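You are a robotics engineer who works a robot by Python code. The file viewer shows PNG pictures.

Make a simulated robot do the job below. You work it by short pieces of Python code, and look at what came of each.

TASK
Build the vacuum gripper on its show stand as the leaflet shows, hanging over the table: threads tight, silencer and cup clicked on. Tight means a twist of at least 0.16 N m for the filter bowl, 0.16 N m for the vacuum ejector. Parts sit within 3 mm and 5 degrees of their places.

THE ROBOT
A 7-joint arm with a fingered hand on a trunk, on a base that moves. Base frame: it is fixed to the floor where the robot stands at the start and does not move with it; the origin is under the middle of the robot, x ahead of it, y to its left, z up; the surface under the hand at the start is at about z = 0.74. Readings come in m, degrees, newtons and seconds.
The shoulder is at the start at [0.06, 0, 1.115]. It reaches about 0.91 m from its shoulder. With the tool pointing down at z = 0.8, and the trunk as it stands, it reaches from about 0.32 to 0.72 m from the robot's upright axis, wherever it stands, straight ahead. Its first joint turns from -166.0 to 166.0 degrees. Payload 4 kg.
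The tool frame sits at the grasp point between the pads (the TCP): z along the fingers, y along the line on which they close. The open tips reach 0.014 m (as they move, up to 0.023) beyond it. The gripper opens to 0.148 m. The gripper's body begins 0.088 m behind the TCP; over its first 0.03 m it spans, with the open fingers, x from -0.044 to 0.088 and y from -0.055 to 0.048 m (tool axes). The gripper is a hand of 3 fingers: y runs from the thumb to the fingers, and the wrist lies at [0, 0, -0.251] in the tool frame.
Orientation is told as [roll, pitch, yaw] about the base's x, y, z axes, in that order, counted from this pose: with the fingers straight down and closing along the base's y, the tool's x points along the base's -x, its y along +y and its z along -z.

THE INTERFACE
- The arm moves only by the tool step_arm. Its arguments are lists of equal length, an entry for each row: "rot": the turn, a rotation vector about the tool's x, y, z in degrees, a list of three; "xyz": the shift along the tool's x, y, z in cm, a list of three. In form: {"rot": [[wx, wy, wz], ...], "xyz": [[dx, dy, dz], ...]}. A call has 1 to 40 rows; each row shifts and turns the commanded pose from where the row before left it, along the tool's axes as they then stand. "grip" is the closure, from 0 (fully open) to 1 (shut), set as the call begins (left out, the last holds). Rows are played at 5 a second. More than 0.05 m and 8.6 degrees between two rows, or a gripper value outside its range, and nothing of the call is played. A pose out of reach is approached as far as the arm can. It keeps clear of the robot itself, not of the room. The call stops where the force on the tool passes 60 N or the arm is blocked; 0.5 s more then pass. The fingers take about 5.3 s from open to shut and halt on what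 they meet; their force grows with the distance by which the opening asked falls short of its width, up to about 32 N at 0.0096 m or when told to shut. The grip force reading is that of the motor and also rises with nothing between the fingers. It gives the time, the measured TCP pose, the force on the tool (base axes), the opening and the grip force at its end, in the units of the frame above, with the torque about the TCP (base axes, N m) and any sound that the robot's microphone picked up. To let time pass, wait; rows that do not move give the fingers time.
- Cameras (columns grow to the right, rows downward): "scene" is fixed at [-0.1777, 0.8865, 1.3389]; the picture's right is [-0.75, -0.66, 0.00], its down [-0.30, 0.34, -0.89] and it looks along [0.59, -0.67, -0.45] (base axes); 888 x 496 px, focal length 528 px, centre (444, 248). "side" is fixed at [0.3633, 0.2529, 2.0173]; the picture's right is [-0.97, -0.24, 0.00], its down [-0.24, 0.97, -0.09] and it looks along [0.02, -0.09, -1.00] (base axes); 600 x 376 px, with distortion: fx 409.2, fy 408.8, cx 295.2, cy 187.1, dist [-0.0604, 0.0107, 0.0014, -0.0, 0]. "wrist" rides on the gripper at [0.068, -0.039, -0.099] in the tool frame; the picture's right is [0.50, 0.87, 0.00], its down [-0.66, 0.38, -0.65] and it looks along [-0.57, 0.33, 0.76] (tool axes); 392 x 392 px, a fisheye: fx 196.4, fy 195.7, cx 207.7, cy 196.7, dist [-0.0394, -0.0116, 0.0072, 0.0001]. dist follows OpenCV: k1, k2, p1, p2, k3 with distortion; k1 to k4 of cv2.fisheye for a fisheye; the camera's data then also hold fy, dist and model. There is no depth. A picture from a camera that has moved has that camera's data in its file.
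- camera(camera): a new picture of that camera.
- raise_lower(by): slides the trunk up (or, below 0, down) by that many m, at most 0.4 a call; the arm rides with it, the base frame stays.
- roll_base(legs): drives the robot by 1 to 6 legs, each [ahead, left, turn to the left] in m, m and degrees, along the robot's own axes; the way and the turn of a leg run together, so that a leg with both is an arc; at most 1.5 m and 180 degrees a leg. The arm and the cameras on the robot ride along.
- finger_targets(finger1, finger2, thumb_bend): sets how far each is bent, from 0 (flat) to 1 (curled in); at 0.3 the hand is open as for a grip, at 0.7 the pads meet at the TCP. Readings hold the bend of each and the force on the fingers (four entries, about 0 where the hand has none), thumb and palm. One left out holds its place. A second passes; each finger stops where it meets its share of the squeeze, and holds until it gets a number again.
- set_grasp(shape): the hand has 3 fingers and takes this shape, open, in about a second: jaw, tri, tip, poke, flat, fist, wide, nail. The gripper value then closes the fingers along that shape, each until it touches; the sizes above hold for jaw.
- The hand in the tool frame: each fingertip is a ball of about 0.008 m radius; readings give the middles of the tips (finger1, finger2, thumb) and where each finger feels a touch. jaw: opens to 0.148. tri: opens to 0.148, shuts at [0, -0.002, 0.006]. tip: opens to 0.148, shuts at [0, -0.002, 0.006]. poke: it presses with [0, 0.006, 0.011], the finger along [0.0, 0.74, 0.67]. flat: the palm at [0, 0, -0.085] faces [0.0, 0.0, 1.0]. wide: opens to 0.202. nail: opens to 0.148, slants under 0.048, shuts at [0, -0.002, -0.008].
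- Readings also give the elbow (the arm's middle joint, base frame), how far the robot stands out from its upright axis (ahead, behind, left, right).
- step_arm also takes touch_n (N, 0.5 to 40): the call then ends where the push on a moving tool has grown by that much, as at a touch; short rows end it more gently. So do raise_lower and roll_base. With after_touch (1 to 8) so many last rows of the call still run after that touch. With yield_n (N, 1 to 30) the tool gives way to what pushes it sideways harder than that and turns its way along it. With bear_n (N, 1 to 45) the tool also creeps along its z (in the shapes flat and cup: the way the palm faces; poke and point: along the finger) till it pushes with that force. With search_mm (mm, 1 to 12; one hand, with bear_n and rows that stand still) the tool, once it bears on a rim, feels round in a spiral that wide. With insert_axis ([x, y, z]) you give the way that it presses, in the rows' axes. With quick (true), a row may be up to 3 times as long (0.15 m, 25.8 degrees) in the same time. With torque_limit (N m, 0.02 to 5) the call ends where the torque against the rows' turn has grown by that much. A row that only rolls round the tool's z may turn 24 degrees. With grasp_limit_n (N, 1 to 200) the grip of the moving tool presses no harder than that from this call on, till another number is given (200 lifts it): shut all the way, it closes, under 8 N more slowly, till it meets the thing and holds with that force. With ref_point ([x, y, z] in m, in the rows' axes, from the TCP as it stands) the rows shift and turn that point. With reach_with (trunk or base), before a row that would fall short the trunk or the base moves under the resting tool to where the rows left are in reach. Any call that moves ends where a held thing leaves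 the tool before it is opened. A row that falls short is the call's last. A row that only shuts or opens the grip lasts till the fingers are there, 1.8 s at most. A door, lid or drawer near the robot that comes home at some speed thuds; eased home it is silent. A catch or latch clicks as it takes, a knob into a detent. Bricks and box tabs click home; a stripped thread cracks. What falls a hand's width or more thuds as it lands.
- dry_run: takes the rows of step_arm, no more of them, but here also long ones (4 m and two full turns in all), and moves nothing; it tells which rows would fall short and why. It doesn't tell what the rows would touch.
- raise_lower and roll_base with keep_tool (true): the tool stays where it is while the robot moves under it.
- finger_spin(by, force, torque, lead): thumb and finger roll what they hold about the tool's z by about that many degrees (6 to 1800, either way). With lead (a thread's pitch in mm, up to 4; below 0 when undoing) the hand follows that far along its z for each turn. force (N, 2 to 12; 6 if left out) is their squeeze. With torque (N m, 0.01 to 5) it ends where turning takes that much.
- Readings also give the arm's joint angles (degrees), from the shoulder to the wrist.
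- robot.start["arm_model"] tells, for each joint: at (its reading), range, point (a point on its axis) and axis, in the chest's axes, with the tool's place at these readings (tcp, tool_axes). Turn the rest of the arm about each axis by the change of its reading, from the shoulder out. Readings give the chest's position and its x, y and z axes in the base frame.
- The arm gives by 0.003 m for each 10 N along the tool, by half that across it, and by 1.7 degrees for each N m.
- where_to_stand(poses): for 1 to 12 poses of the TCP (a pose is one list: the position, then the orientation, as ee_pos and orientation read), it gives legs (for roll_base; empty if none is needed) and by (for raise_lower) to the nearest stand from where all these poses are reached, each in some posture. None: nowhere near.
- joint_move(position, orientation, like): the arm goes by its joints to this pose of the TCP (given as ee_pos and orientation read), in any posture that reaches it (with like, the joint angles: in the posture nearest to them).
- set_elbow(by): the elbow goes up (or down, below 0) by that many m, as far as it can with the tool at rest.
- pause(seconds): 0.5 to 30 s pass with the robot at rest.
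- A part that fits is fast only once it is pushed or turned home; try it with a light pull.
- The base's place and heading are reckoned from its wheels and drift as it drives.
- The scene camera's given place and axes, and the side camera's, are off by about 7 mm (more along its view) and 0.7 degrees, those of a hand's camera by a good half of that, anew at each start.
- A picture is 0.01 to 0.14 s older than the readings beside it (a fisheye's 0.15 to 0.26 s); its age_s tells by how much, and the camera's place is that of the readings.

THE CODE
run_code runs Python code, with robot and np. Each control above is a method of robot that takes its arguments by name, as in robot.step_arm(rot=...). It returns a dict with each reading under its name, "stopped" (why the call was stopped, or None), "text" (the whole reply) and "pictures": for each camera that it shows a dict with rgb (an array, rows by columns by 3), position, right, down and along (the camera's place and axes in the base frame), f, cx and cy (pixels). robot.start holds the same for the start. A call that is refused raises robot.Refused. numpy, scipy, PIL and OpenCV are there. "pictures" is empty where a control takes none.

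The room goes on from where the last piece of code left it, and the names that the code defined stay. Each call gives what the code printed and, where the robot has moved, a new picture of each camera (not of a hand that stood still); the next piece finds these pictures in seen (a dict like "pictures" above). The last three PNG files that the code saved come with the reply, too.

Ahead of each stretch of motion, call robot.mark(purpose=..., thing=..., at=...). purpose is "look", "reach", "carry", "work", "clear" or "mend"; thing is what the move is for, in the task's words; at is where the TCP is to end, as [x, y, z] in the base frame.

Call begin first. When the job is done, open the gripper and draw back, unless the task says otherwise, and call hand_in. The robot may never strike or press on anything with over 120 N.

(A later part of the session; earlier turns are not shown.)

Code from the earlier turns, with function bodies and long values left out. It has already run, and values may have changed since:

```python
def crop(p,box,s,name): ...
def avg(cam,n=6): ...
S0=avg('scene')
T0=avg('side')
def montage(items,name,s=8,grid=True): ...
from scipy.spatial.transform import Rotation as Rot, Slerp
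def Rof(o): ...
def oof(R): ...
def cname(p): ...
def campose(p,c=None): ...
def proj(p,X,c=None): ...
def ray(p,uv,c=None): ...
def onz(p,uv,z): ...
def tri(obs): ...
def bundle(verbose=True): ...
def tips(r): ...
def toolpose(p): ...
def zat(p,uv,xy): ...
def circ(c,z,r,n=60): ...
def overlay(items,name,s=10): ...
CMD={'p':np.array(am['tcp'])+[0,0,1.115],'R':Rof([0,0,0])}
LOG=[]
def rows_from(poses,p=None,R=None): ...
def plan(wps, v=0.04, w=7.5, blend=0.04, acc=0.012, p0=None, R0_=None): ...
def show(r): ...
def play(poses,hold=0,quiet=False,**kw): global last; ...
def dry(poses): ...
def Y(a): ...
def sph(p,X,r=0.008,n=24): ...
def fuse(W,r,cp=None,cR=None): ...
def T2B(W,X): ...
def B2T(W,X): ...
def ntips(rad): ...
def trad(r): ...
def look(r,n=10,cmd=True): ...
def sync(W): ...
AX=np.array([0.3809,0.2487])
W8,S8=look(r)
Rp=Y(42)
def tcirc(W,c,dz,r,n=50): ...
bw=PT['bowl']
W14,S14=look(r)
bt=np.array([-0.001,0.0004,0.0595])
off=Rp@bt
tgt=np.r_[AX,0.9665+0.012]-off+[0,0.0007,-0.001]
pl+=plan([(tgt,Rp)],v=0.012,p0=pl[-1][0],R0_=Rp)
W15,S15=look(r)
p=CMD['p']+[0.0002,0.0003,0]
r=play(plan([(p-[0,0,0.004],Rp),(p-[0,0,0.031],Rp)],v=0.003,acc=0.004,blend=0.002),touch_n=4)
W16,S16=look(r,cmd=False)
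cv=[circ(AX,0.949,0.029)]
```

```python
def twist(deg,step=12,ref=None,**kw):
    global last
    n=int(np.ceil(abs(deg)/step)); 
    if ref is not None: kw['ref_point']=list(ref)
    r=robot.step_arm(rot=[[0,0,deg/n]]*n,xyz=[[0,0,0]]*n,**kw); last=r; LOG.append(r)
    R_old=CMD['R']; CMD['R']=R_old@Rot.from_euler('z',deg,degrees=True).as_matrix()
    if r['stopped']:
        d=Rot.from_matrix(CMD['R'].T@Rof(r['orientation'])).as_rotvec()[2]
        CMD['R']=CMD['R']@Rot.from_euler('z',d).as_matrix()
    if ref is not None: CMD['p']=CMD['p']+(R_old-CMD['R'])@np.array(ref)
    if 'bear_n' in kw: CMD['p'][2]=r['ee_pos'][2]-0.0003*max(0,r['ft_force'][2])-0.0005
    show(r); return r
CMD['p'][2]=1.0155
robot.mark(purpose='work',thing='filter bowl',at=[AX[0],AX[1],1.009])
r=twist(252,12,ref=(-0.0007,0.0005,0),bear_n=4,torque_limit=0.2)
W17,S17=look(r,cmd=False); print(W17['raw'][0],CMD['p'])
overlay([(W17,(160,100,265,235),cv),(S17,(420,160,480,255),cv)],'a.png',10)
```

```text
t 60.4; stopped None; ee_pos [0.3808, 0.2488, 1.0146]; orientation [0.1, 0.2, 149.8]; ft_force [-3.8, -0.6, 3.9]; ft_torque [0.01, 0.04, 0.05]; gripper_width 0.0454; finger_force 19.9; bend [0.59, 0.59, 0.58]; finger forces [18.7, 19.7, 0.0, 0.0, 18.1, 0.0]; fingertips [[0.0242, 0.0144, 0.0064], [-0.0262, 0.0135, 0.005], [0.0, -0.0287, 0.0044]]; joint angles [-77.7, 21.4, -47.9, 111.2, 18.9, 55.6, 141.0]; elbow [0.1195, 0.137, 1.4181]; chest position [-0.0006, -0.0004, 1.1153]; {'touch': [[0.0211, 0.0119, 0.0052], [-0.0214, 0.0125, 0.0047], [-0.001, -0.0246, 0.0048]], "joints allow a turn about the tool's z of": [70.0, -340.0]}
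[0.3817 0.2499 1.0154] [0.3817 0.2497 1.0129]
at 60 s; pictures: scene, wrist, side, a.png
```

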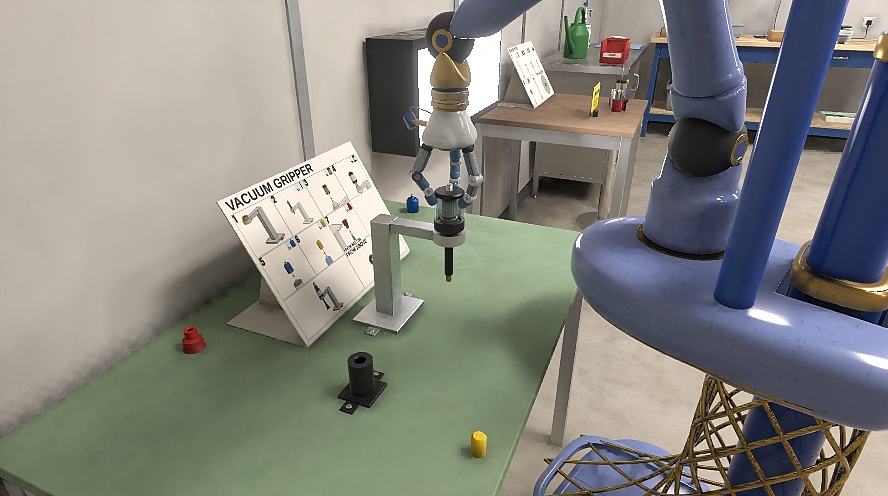

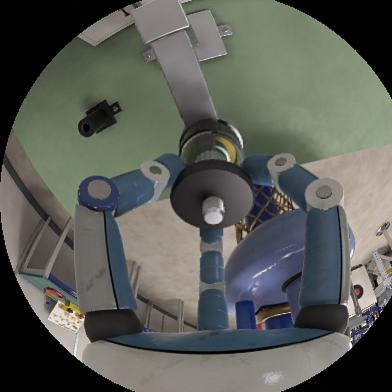

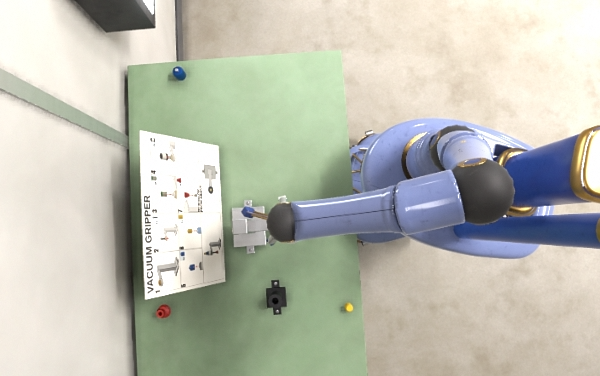

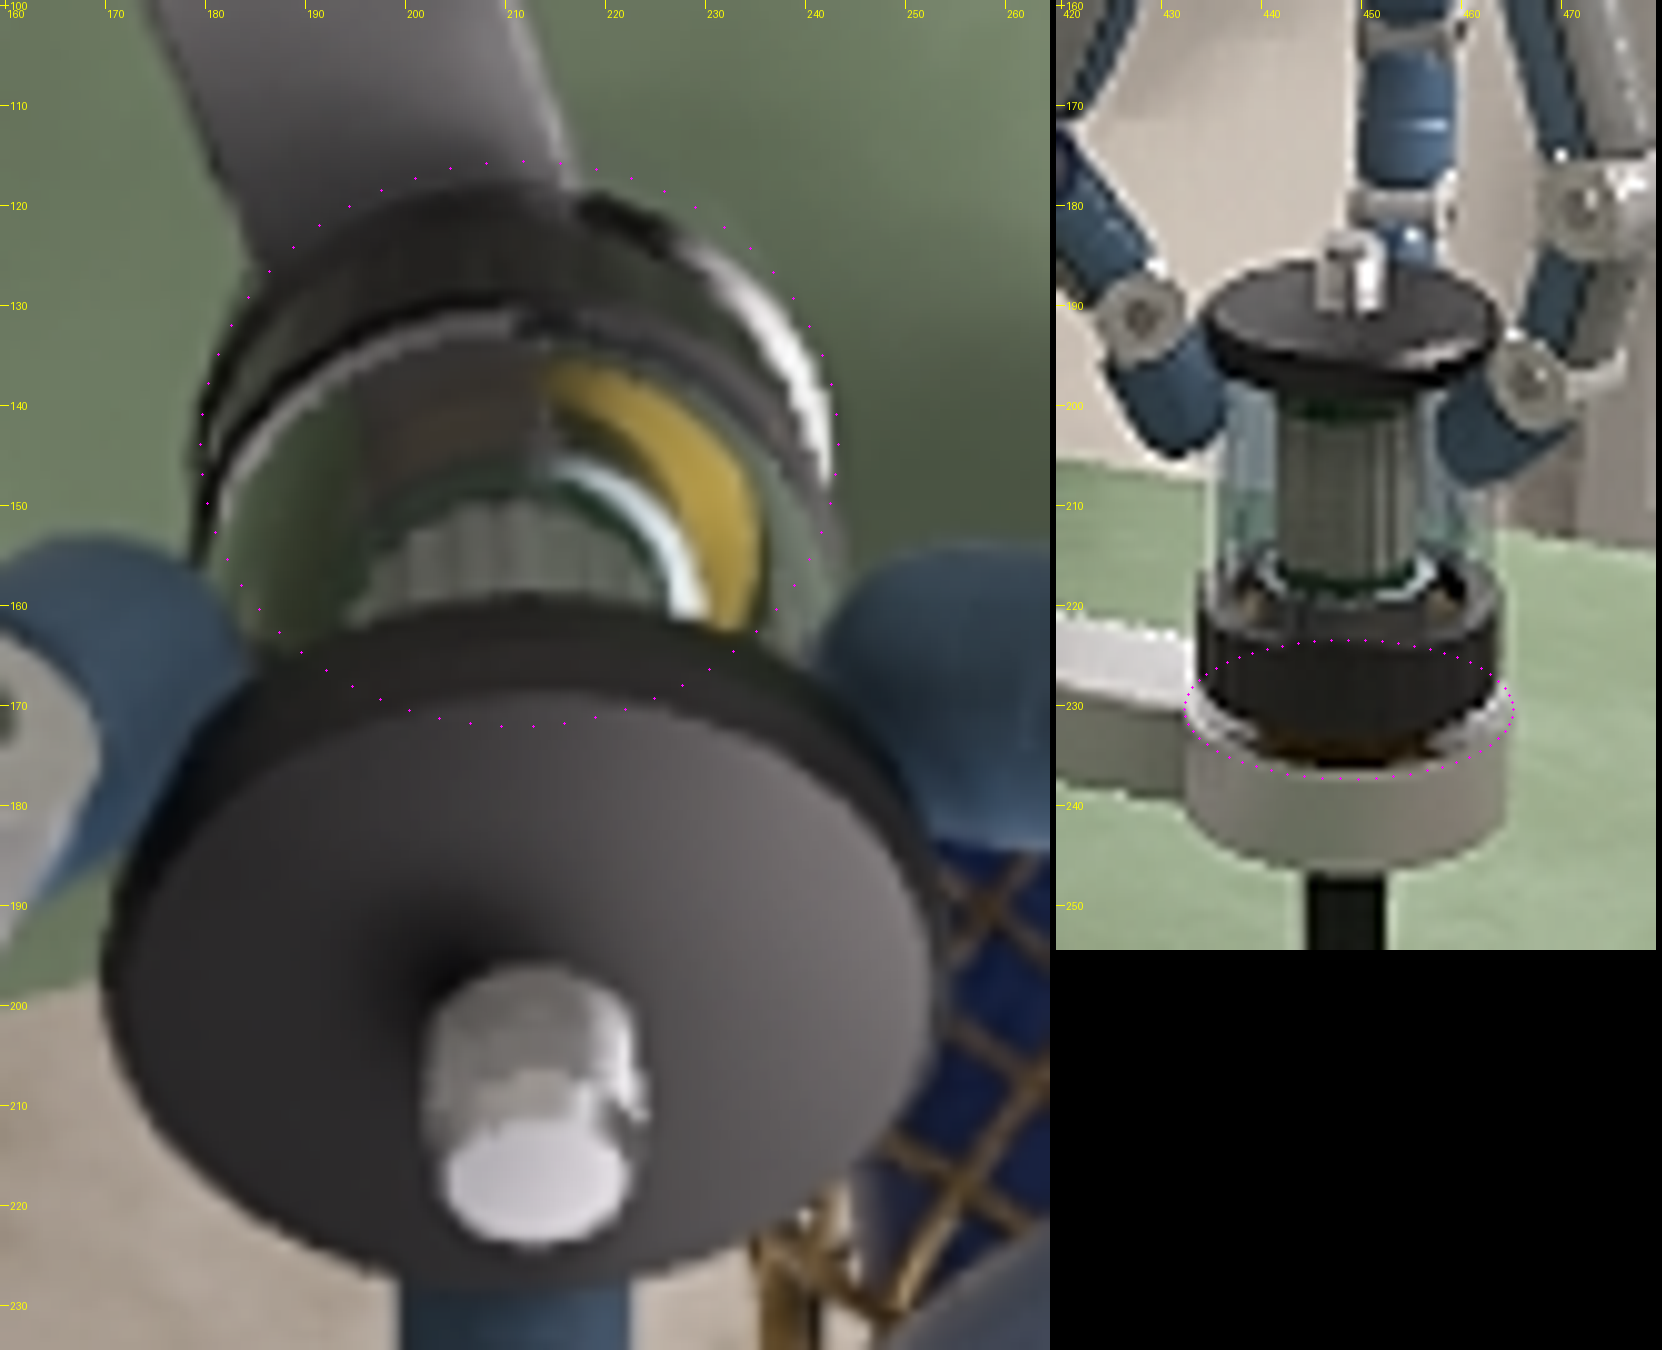

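```python
def rewind(deg,to,grip,step=23):
    play([],hold=1,grip=grip,quiet=True)
    n=int(np.ceil(abs(deg)/step)); p0=CMD['p'].copy(); R=CMD['R'].copy()
    # shift first in a small turn row, then pure rolls
    poses=[(np.array(to,float),R@Rot.from_euler('z',-8*np.sign(deg),degrees=True).as_matrix())]
    rest=deg-8*np.sign(deg)
    poses+=[(np.array(to,float),R@Rot.from_euler('z',-(8*np.sign(deg)+rest*(i+1)/n),degrees=True).as_matrix()) for i in range(n)]
    rot,xyz=rows_from(poses); rot=np.round(rot,6).tolist(); xyz=np.round(xyz,6).tolist()
    r=robot.step_arm(rot=rot,xyz=xyz); LOG.append(r); CMD['p'],CMD['R']=poses[-1][0].copy(),poses[-1][1]
    show(r); return r
def edge_v(S,u0,u1,v0,v1):
    g=S['rgb'][v0:v1,u0:u1].astype(float).mean(1); return g.round(0)
r=rewind(300,(0.3806,0.2490,1.0135),0.6)
r=play([],hold=1,grip=1.0,grasp_limit_n=14)
S18a=avg('scene',3)
r=twist(300,10,bear_n=3,torque_limit=0.2)
W18,S18=look(r,cmd=False); print(W18['raw'][0],CMD['p'])
overlay([(S16,(420,170,480,255),cv),(S18a,(420,170,480,255),cv),(S18,(420,170,480,255),cv)],'a.png',10)
```

```text
t 65.9; stopped None; ee_pos [0.3814, 0.2489, 1.0128]; orientation [0.1, 0.1, 90.2]; ft_force [-0.5, -1.0, -0.1]; ft_torque [-0.03, -0.01, -0.02]; gripper_width 0.0595; finger_force 0.2; bend [0.54, 0.54, 0.54]; finger forces [0.0, 0.0, 0.0, 0.1, 0.0, 0.0]; fingertips [[0.0323, 0.0191, 0.0062], [-0.0322, 0.0193, 0.0059], [0.0003, -0.0368, 0.006]]; joint angles [-33.9, 15.6, 4.5, 111.4, -1.6, 53.0, -141.2]; elbow [0.1642, 0.0706, 1.4304]; chest position [-0.0001, -0.0001, 1.1157]; {"joints allow a turn about the tool's z of": [360.0, -40.0]}
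t 67.2; stopped None; ee_pos [0.3809, 0.2487, 1.0127]; orientation [-0.1, 0.1, 90.0]; ft_force [-1.3, -0.7, 0.3]; ft_torque [0.02, -0.02, -0.01]; gripper_width 0.0449; finger_force 14.0; bend [0.59, 0.58, 0.58]; finger forces [12.6, 11.6, 0.0, 0.1, 10.7, 0.0]; fingertips [[0.0262, 0.0152, 0.0059], [-0.0266, 0.0147, 0.006], [-0.0004, -0.0305, 0.0057]]; joint angles [-34.0, 15.6, 4.4, 111.5, -1.6, 52.9, -140.8]; elbow [0.1595, 0.0711, 1.4287]; chest position [-0.0002, -0.0003, 1.1157]; {'mean force': [-0.33, -0.52, -0.01], 'touch': [[0.0221, 0.0117, 0.0062], [-0.0209, 0.0132, 0.0056], [-0.0009, -0.025, 0.0066]], "joints allow a turn about the tool's z of": [360.0, -40.0]}
t 73.6; stopped None; ee_pos [0.3805, 0.2487, 1.0112]; orientation [-0.1, 0.0, 149.9]; ft_force [-0.4, 0.5, 4.1]; ft_torque [-0.09, 0.02, 0.03]; gripper_width 0.0464; finger_force 14.1; bend [0.59, 0.58, 0.57]; finger forces [12.7, 13.3, 0.1, 0.0, 11.1, 0.0]; fingertips [[0.0262, 0.0152, 0.0059], [-0.0252, 0.015, 0.0056], [0.0004, -0.0303, 0.0044]]; joint angles [-70.7, 19.4, -39.0, 111.7, 15.1, 53.8, 144.4]; elbow [0.1272, 0.1238, 1.4231]; chest position [-0.0002, -0.0004, 1.1158]; {'touch': [[0.0216, 0.0102, 0.0065], [-0.0215, 0.0136, 0.0055], [-0.0006, -0.0242, 0.0056]], "joints allow a turn about the tool's z of": [70.0, -340.0]}
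[0.3829 0.2505 1.0116] [0.3806 0.249  1.0095]
at 74 s; pictures: scene, wrist, side, a.png
```

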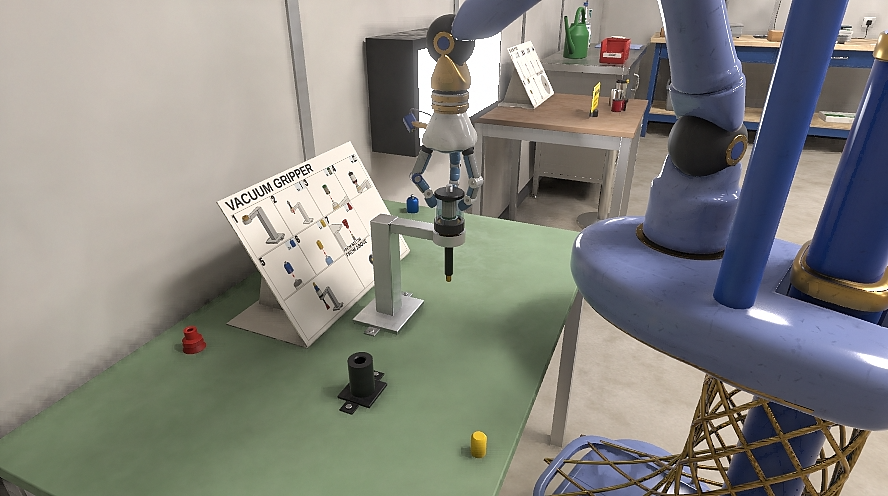

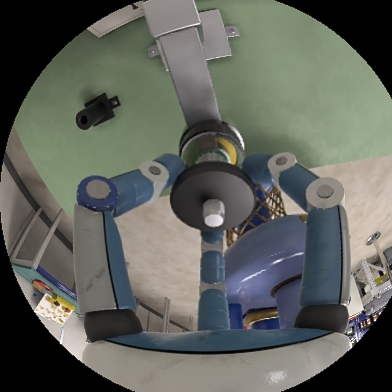

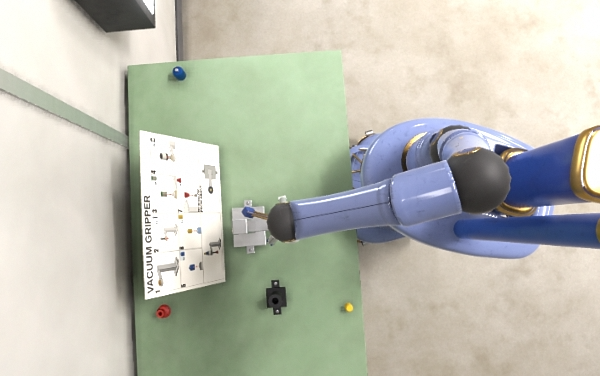

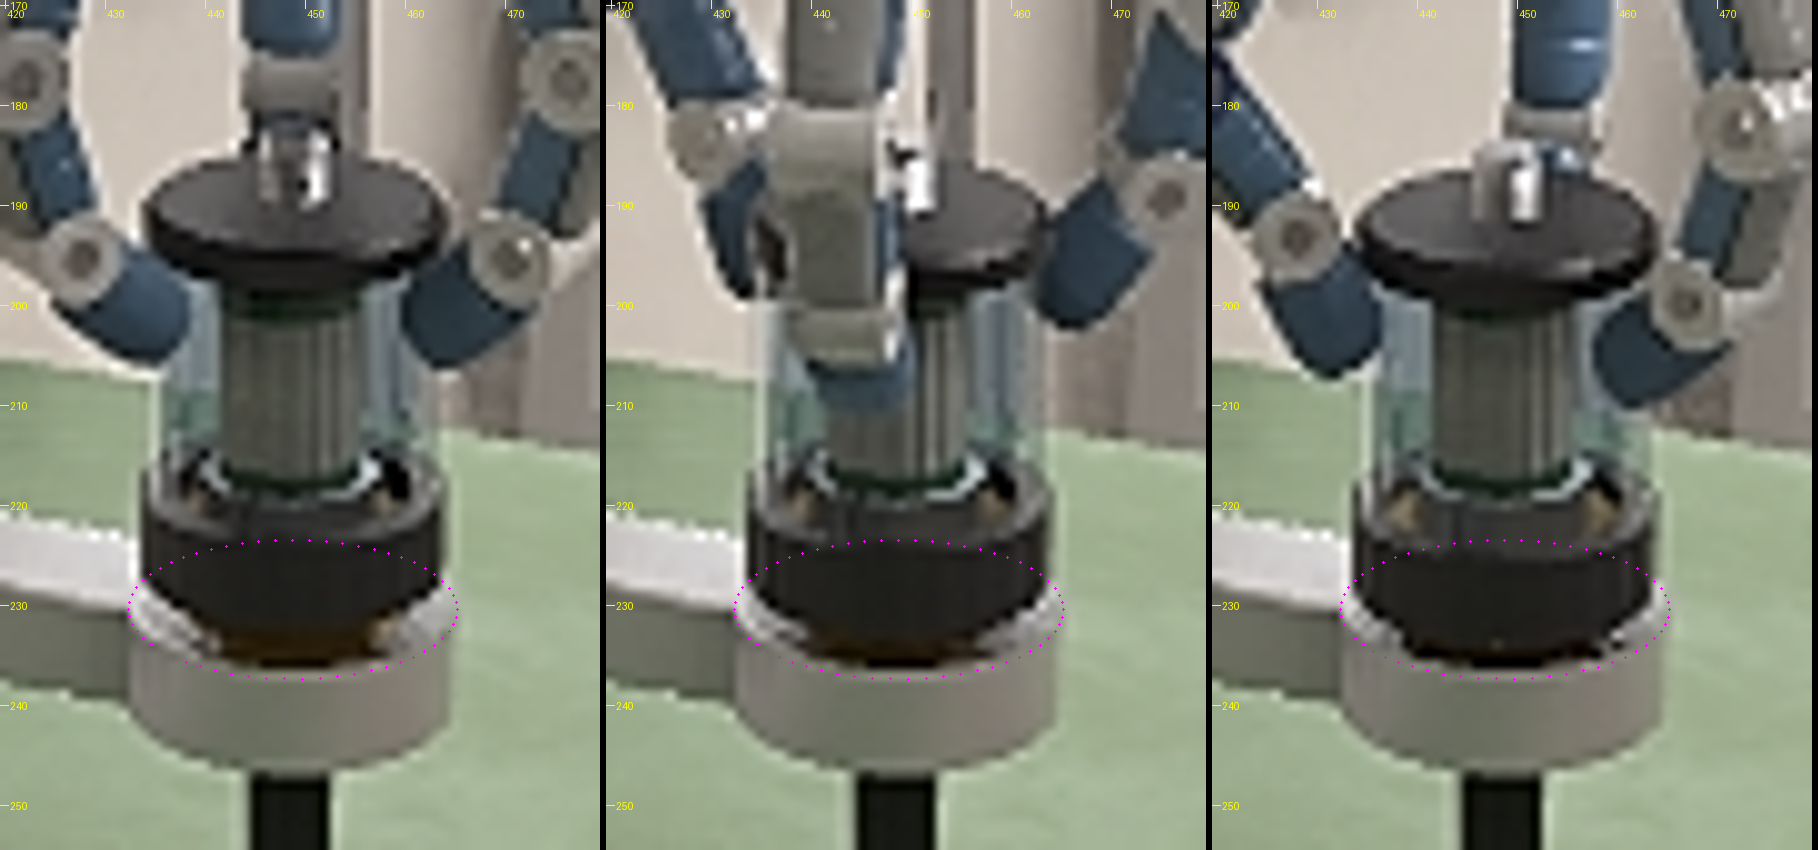

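```python
r=rewind(300,(0.3806,0.2490,1.0105),0.6)
r=play([],hold=1,grip=1.0,grasp_limit_n=14)
r=twist(300,7.5,bear_n=3,torque_limit=0.2)
W19,S19=look(r,cmd=False); print(W19['raw'][0],CMD['p'])
overlay([(S18,(420,170,480,255),cv),(S19,(420,170,480,255),cv)],'a.png',10)
```

```text
t 78.3; stopped None; ee_pos [0.3811, 0.25, 1.011]; orientation [0.1, 0.1, 90.4]; ft_force [0.5, 0.7, 0.2]; ft_torque [-0.04, 0.01, -0.01]; gripper_width 0.0587; finger_force 0.1; bend [0.54, 0.54, 0.54]; finger forces [0.0, 0.1, 0.0, 0.0, 0.0, 0.1]; fingertips [[0.0332, 0.0193, 0.0051], [-0.0323, 0.018, 0.006], [0.0004, -0.0372, 0.0055]]; joint angles [-25.8, 16.4, 14.0, 111.3, -4.9, 53.0, -138.3]; elbow [0.1719, 0.0661, 1.4246]; chest position [-0.0003, -0.0004, 1.1151]; {"joints allow a turn about the tool's z of": [360.0, -40.0]}
t 80.0; stopped None; ee_pos [0.3818, 0.2485, 1.0108]; orientation [0.1, 0.1, 90.1]; ft_force [1.2, -2.5, -0.6]; ft_torque [0.02, 0.01, -0.05]; gripper_width 0.0448; finger_force 13.7; bend [0.58, 0.58, 0.58]; finger forces [12.3, 11.1, 0.0, 0.0, 12.5, 0.0]; fingertips [[0.026, 0.0157, 0.0056], [-0.0265, 0.0153, 0.0044], [0.0, -0.0285, 0.0047]]; joint angles [-25.8, 16.4, 13.9, 111.4, -4.8, 52.9, -138.0]; elbow [0.1751, 0.0636, 1.4294]; chest position [0.0, -0.0005, 1.115]; {'mean force': [-0.03, -0.49, 0.09], 'touch': [[0.022, 0.0116, 0.0039], [-0.0213, 0.0128, 0.0055], [-0.0006, -0.0229, 0.0055]], "joints allow a turn about the tool's z of": [360.0, -40.0]}
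t 88.4; stopped None; ee_pos [0.3807, 0.2491, 1.0082]; orientation [-0.4, 0.0, 150.2]; ft_force [-0.7, 0.1, 3.2]; ft_torque [-0.01, 0.01, 0.01]; gripper_width 0.0455; finger_force 14.1; bend [0.58, 0.58, 0.58]; finger forces [13.2, 12.4, 0.0, 0.0, 11.1, 0.0]; fingertips [[0.026, 0.0157, 0.0056], [-0.0265, 0.0153, 0.0044], [0.0, -0.0285, 0.0047]]; joint angles [-64.1, 18.2, -30.9, 111.9, 11.7, 52.6, 147.2]; elbow [0.1351, 0.1147, 1.4247]; chest position [-0.0005, -0.0005, 1.1151]; {'touch': [[0.022, 0.0123, 0.0056], [-0.0204, 0.0136, 0.0049], [-0.0008, -0.0234, 0.0054]], "joints allow a turn about the tool's z of": [70.0, -340.0]}
[0.3814 0.2504 1.0087] [0.3806 0.249  1.0067]
at 88 s; pictures: scene, wrist, side, a.png
```

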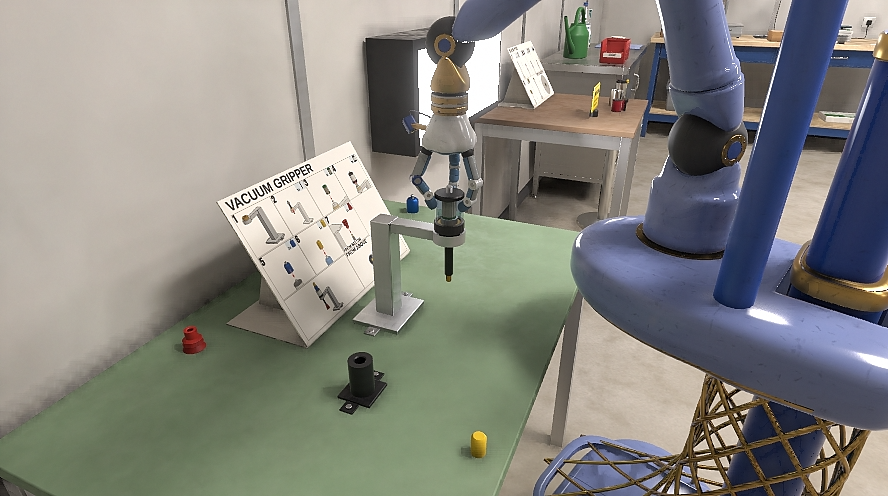

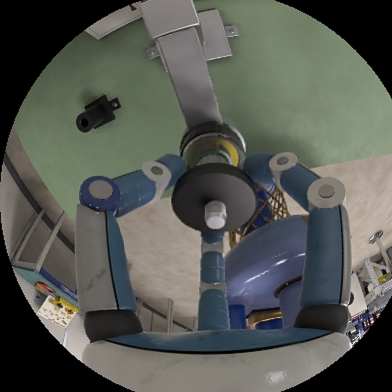

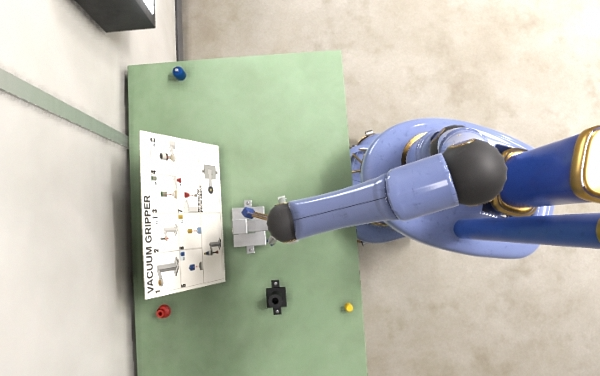

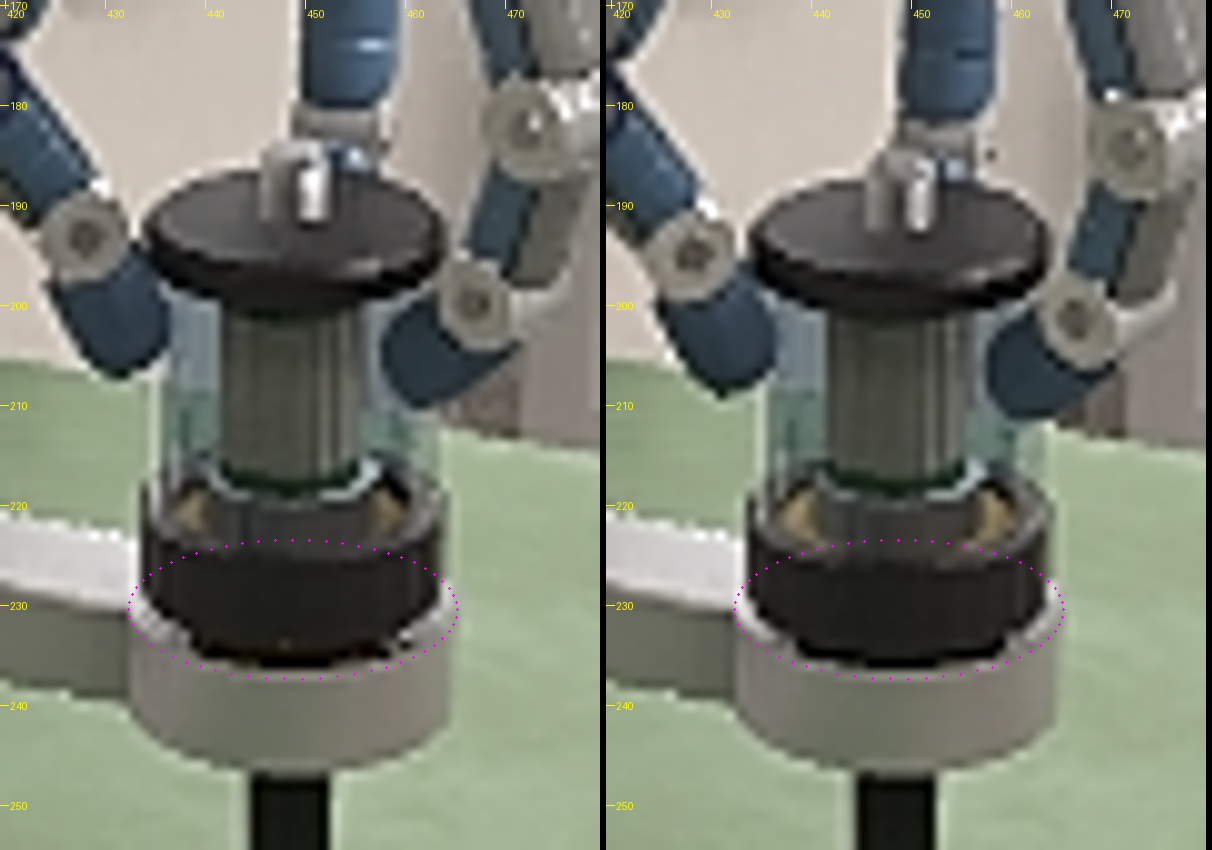

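```python
r=rewind(300,(0.3806,0.2490,1.0085),0.6)
r=play([],hold=1,grip=1.0,grasp_limit_n=14)
r=twist(200,5,bear_n=3,torque_limit=0.2)
W20,S20=look(r,cmd=False); print(W20['raw'][0],CMD['p'])
overlay([(S19,(420,170,480,255),cv),(S20,(420,170,480,255),cv)],'a.png',10)
```

```text
t 93.1; stopped None; ee_pos [0.3819, 0.2489, 1.0088]; orientation [0.0, 0.3, 90.4]; ft_force [-0.1, -0.1, 0.2]; ft_torque [0.02, 0.01, -0.04]; gripper_width 0.0607; finger_force 0.1; bend [0.54, 0.54, 0.54]; finger forces [0.1, 0.0, 0.0, 0.0, 0.0, 0.0]; fingertips [[0.0331, 0.0189, 0.0066], [-0.0324, 0.0189, 0.0064], [0.0003, -0.0377, 0.0059]]; joint angles [-20.9, 17.1, 19.8, 111.5, -7.5, 52.8, -135.9]; elbow [0.1761, 0.0571, 1.4296]; chest position [-0.0002, -0.0004, 1.1154]; {"joints allow a turn about the tool's z of": [360.0, -40.0]}
t 94.6; stopped None; ee_pos [0.3812, 0.249, 1.0079]; orientation [0.0, 0.3, 90.1]; ft_force [-0.8, -1.0, 0.8]; ft_torque [-0.02, -0.01, -0.04]; gripper_width 0.0458; finger_force 13.9; bend [0.58, 0.59, 0.58]; finger forces [12.1, 11.4, 0.1, 0.1, 11.3, 0.1]; fingertips [[0.0254, 0.015, 0.0048], [-0.0264, 0.0158, 0.0047], [0.0006, -0.0297, 0.0046]]; joint angles [-21.0, 17.1, 19.7, 111.6, -7.4, 52.7, -135.6]; elbow [0.1774, 0.0582, 1.4272]; chest position [-0.0002, -0.0005, 1.1154]; {'mean force': [-0.34, -0.3, 0.08], 'touch': [[0.0219, 0.0116, 0.0048], [-0.0211, 0.0128, 0.0051], [-0.0014, -0.0236, 0.005]], "joints allow a turn about the tool's z of": [360.0, -40.0]}
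t 103.0; stopped None; ee_pos [0.3806, 0.2477, 1.0064]; orientation [-0.2, -0.1, -109.9]; ft_force [-1.1, -1.0, 2.5]; ft_torque [0.02, 0.01, 0.03]; gripper_width 0.0458; finger_force 14.0; bend [0.59, 0.59, 0.57]; finger forces [12.8, 12.0, 0.2, 0.0, 12.0, 0.0]; fingertips [[0.0255, 0.0138, 0.0048], [-0.0266, 0.0138, 0.0049], [0.0006, -0.0297, 0.0046]]; joint angles [-46.5, 16.5, -10.1, 111.8, 3.7, 52.1, 54.3]; elbow [0.1534, 0.0883, 1.4293]; chest position [-0.0005, -0.0006, 1.1155]; {'touch': [[0.0218, 0.0107, 0.0061], [-0.0207, 0.0117, 0.0049], [-0.0013, -0.0236, 0.0045]], "joints allow a turn about the tool's z of": [170.0, -240.0]}
[0.3803 0.2499 1.008 ] [0.3806 0.249  1.0051]
at 103 s; pictures: scene, wrist, side, a.png
```

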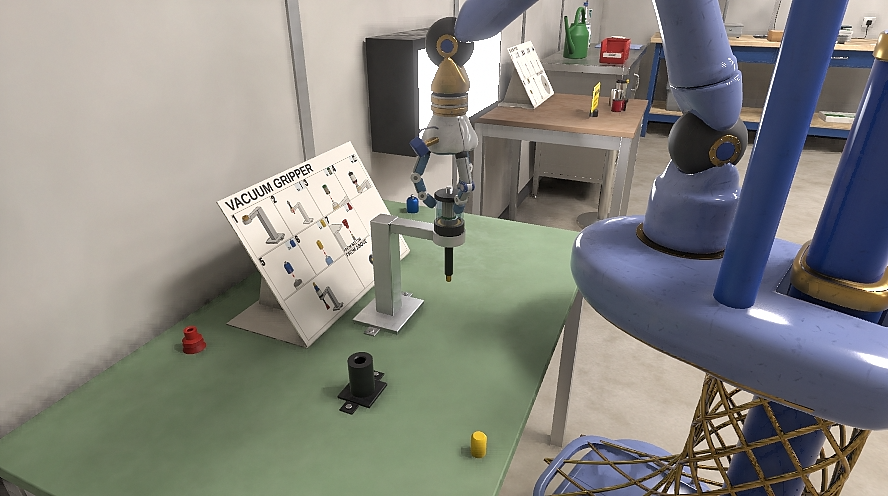

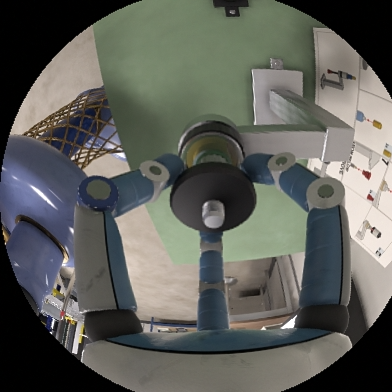

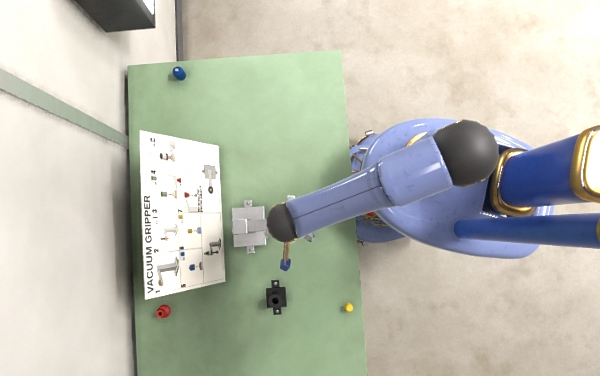

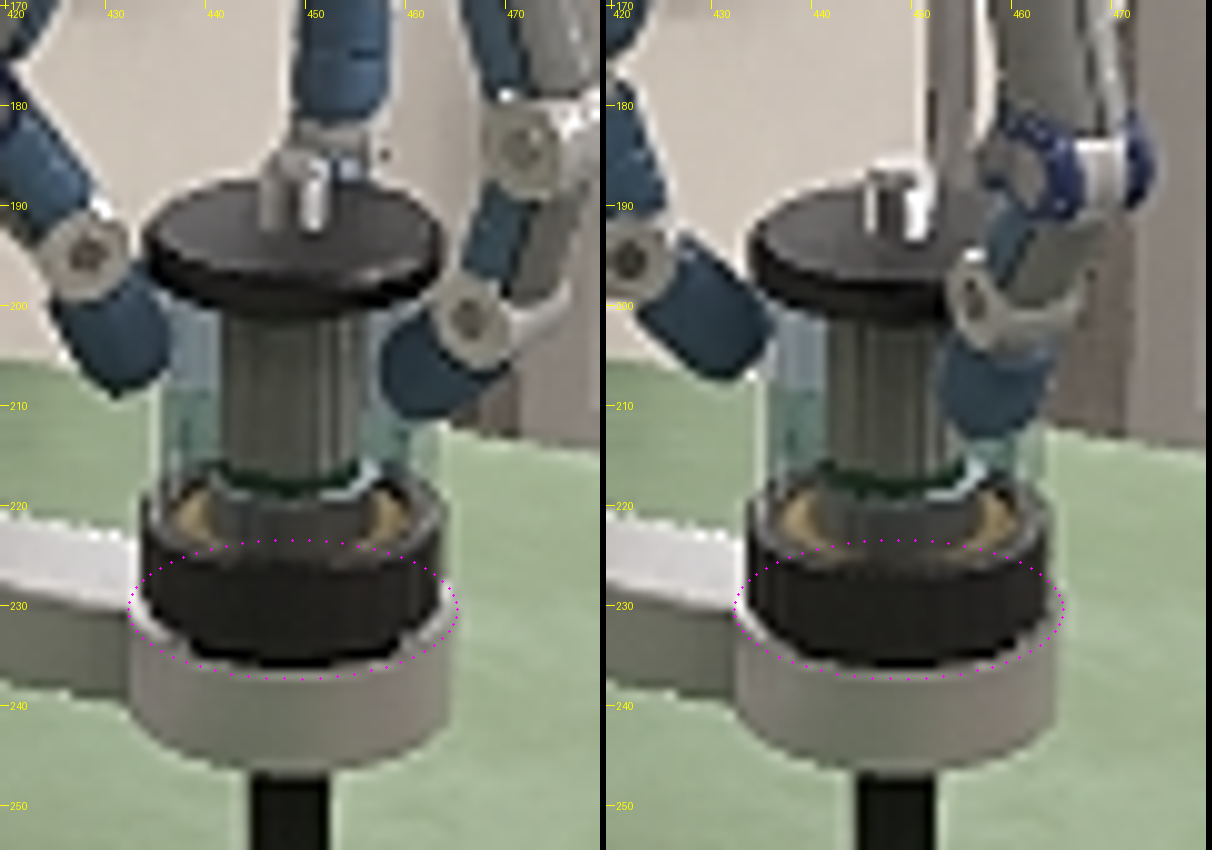

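```python
r=twist(120,4,bear_n=3,torque_limit=0.2)
W21,S21=look(r,cmd=False); print(W21['raw'][0],CMD['p'])
overlay([(S20,(420,170,480,255),cv),(S21,(420,170,480,255),cv)],'a.png',10)
```

```text
t 105.6; stopped stopped in row 7: the torque grew by the amount asked; the commanded pose is now the measured one; ee_pos [0.3805, 0.2478, 1.0064]; orientation [0.0, -0.1, -134.9]; ft_force [-0.6, -0.7, 0.2]; ft_torque [0.01, -0.02, 0.18]; gripper_width 0.0458; finger_force 14.5; bend [0.59, 0.59, 0.58]; finger forces [12.5, 11.5, 0.0, 0.0, 11.0, 0.1]; fingertips [[0.0255, 0.0138, 0.0048], [-0.0264, 0.0153, 0.0048], [0.0006, -0.0297, 0.0046]]; joint angles [-49.8, 16.6, -14.0, 111.9, 5.0, 52.1, 78.1]; elbow [0.1519, 0.0939, 1.4286]; chest position [-0.0003, -0.0005, 1.1154]; {'touch': [[0.0222, 0.0104, 0.005], [-0.0208, 0.0128, 0.0057], [-0.0001, -0.024, 0.0054]], "joints allow a turn about the tool's z of": [140.0, -310.0], 'stopped in row 7': 'the torque grew by the amount asked; the commanded pose is now the measured one'}
[0.38   0.2507 1.0064] [0.3806 0.249  1.0058]
at 106 s; pictures: scene, wrist, side, a.png
```

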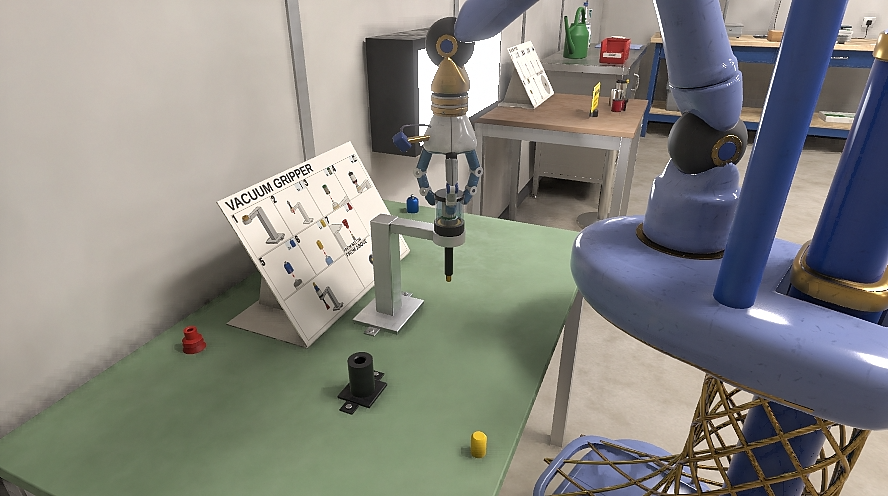

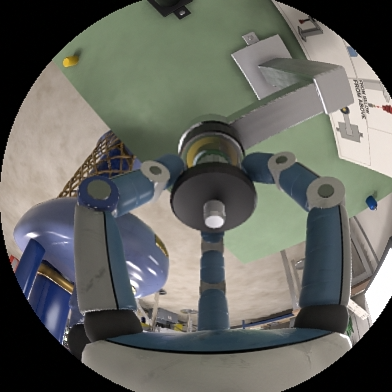

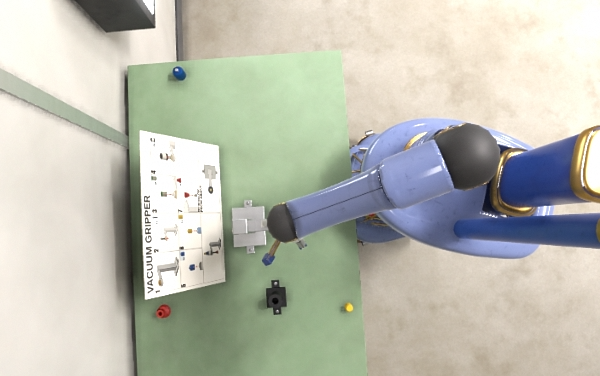

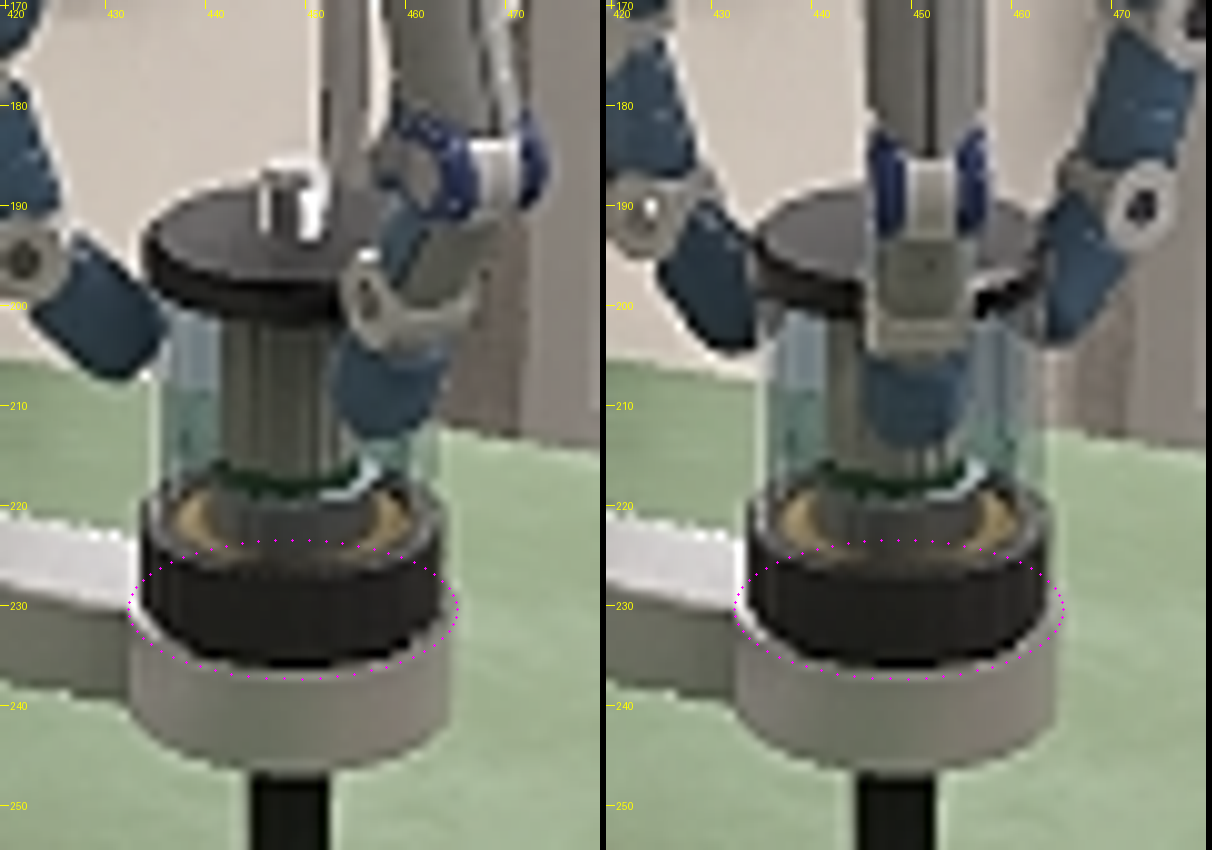

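```python
r=twist(3,1,torque_limit=0.07)
r=robot.pause(seconds=0.5); print(r['text'])
```

```text
t 106.4; stopped None; ee_pos [0.3806, 0.2476, 1.0064]; orientation [0.0, -0.1, -137.6]; ft_force [-2.9, 0.2, 0.6]; ft_torque [-0.01, -0.02, 0.24]; gripper_width 0.0458; finger_force 14.5; bend [0.59, 0.59, 0.58]; finger forces [11.9, 11.0, 0.0, 0.0, 12.0, 0.1]; fingertips [[0.0255, 0.0138, 0.0048], [-0.0242, 0.0146, 0.0056], [0.0006, -0.0297, 0.0046]]; joint angles [-50.1, 16.7, -14.4, 111.8, 5.2, 52.2, 80.6]; elbow [0.1501, 0.0954, 1.4269]; chest position [-0.0005, -0.0003, 1.1154]; {'touch': [[0.0217, 0.0101, 0.0044], [-0.0205, 0.0131, 0.0047], [0.0005, -0.0239, 0.0047]], "joints allow a turn about the tool's z of": [140.0, -310.0]}
t: 106.9
ee_pos: [0.3807, 0.2476, 1.0064]
orientation: [0.0, -0.1, -137.6]
ft_force: [-1.6, 1.7, 1.0]
mean force: [-1.97, 1.27, 0.44]
ft_torque: [0.01, 0.0, 0.29]
gripper_width: 0.0458
finger_force: 13.9
shape: jaw
bend: [0.59, 0.59, 0.58]
finger forces: [11.6, 11.0, 0.1, 0.0, 12.5, 0.0]
fingertips: [[0.0255, 0.0138, 0.0048], [-0.0258, 0.0146, 0.0043], [0.0006, -0.0297, 0.0046]]
touch: [[0.0219, 0.0116, 0.0053], [-0.0213, 0.0119, 0.0059], [0.0002, -0.0243, 0.005]]
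joint angles: [-50.1, 16.7, -14.4, 111.8, 5.2, 52.2, 80.5]
elbow: [0.1501, 0.0954, 1.4269]
trunk travel left (down, up): [-0.551, 0.039]
robot x, y, heading: [0.0009, -0.0016, -0.1]
stands out: [0.45, 0.285, 0.354, 0.261]
chest position: [-0.0005, -0.0003, 1.1154]
chest axes: [[1.0, 0.0001, 0.0002], [-0.0001, 1.0, -0.0003], [-0.0002, 0.0003, 1.0]]
at 107 s; pictures: scene, wrist, side
```

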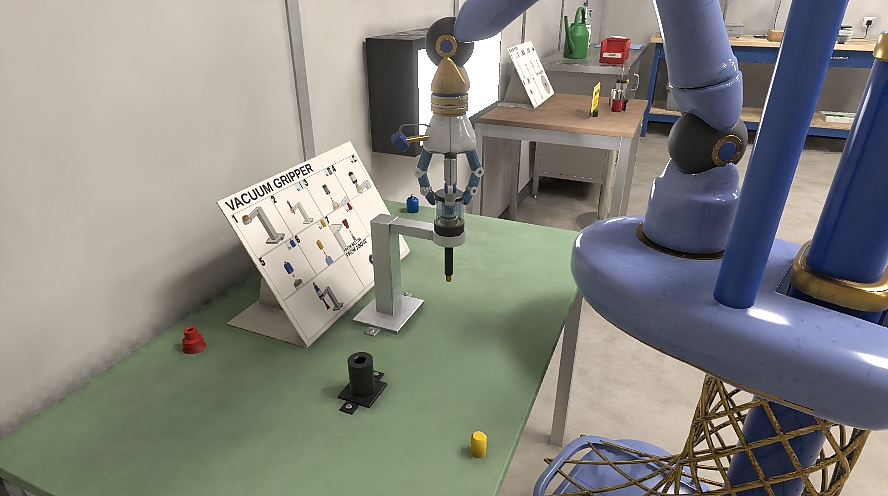

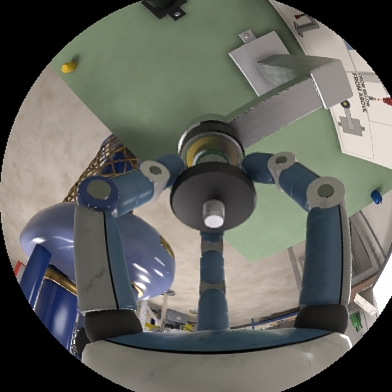

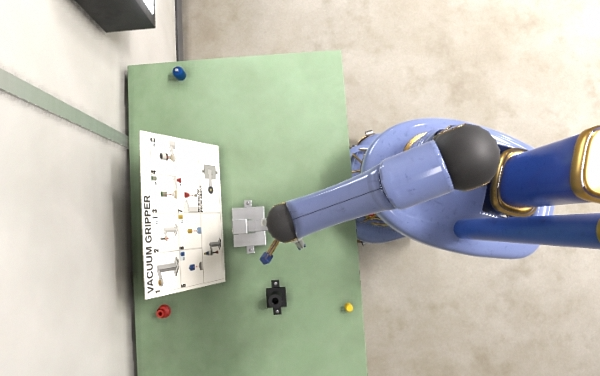

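```python
print('leg foot',onz(S0,(557,444),0.0))
print('wheel',[onz(T0,uv,0.08)[:2] for uv in [(358,137),(372,131)]],'base edge',[onz(T0,uv,0.3)[:2] for uv in [(351,147),(370,136)]])
print('base front (scene)',[onz(S0,uv,0.3)[:2] for uv in [(535,490),(580,436),(640,440)]])
montage([(S0,(355,10,515,170)),(T0,(70,0,200,90))],'a.png',6)
montage([(S0,(510,280,888,496))],'b.png',4)
montage([(W8,(40,0,392,130))],'c.png',5)
```

```text
leg foot [ 0.3769 -0.2841  0.    ]
wheel [array([ 0.1799, -0.231 ]), array([ 0.1212, -0.2766])] base edge [array([ 0.2195, -0.1266]), array([ 0.152 , -0.1933])]
base front (scene) [array([0.2216, 0.1287]), array([ 0.2232, -0.0843]), array([ 0.1027, -0.1731])]
at 107 s; pictures: a.png, b.png, c.png
```

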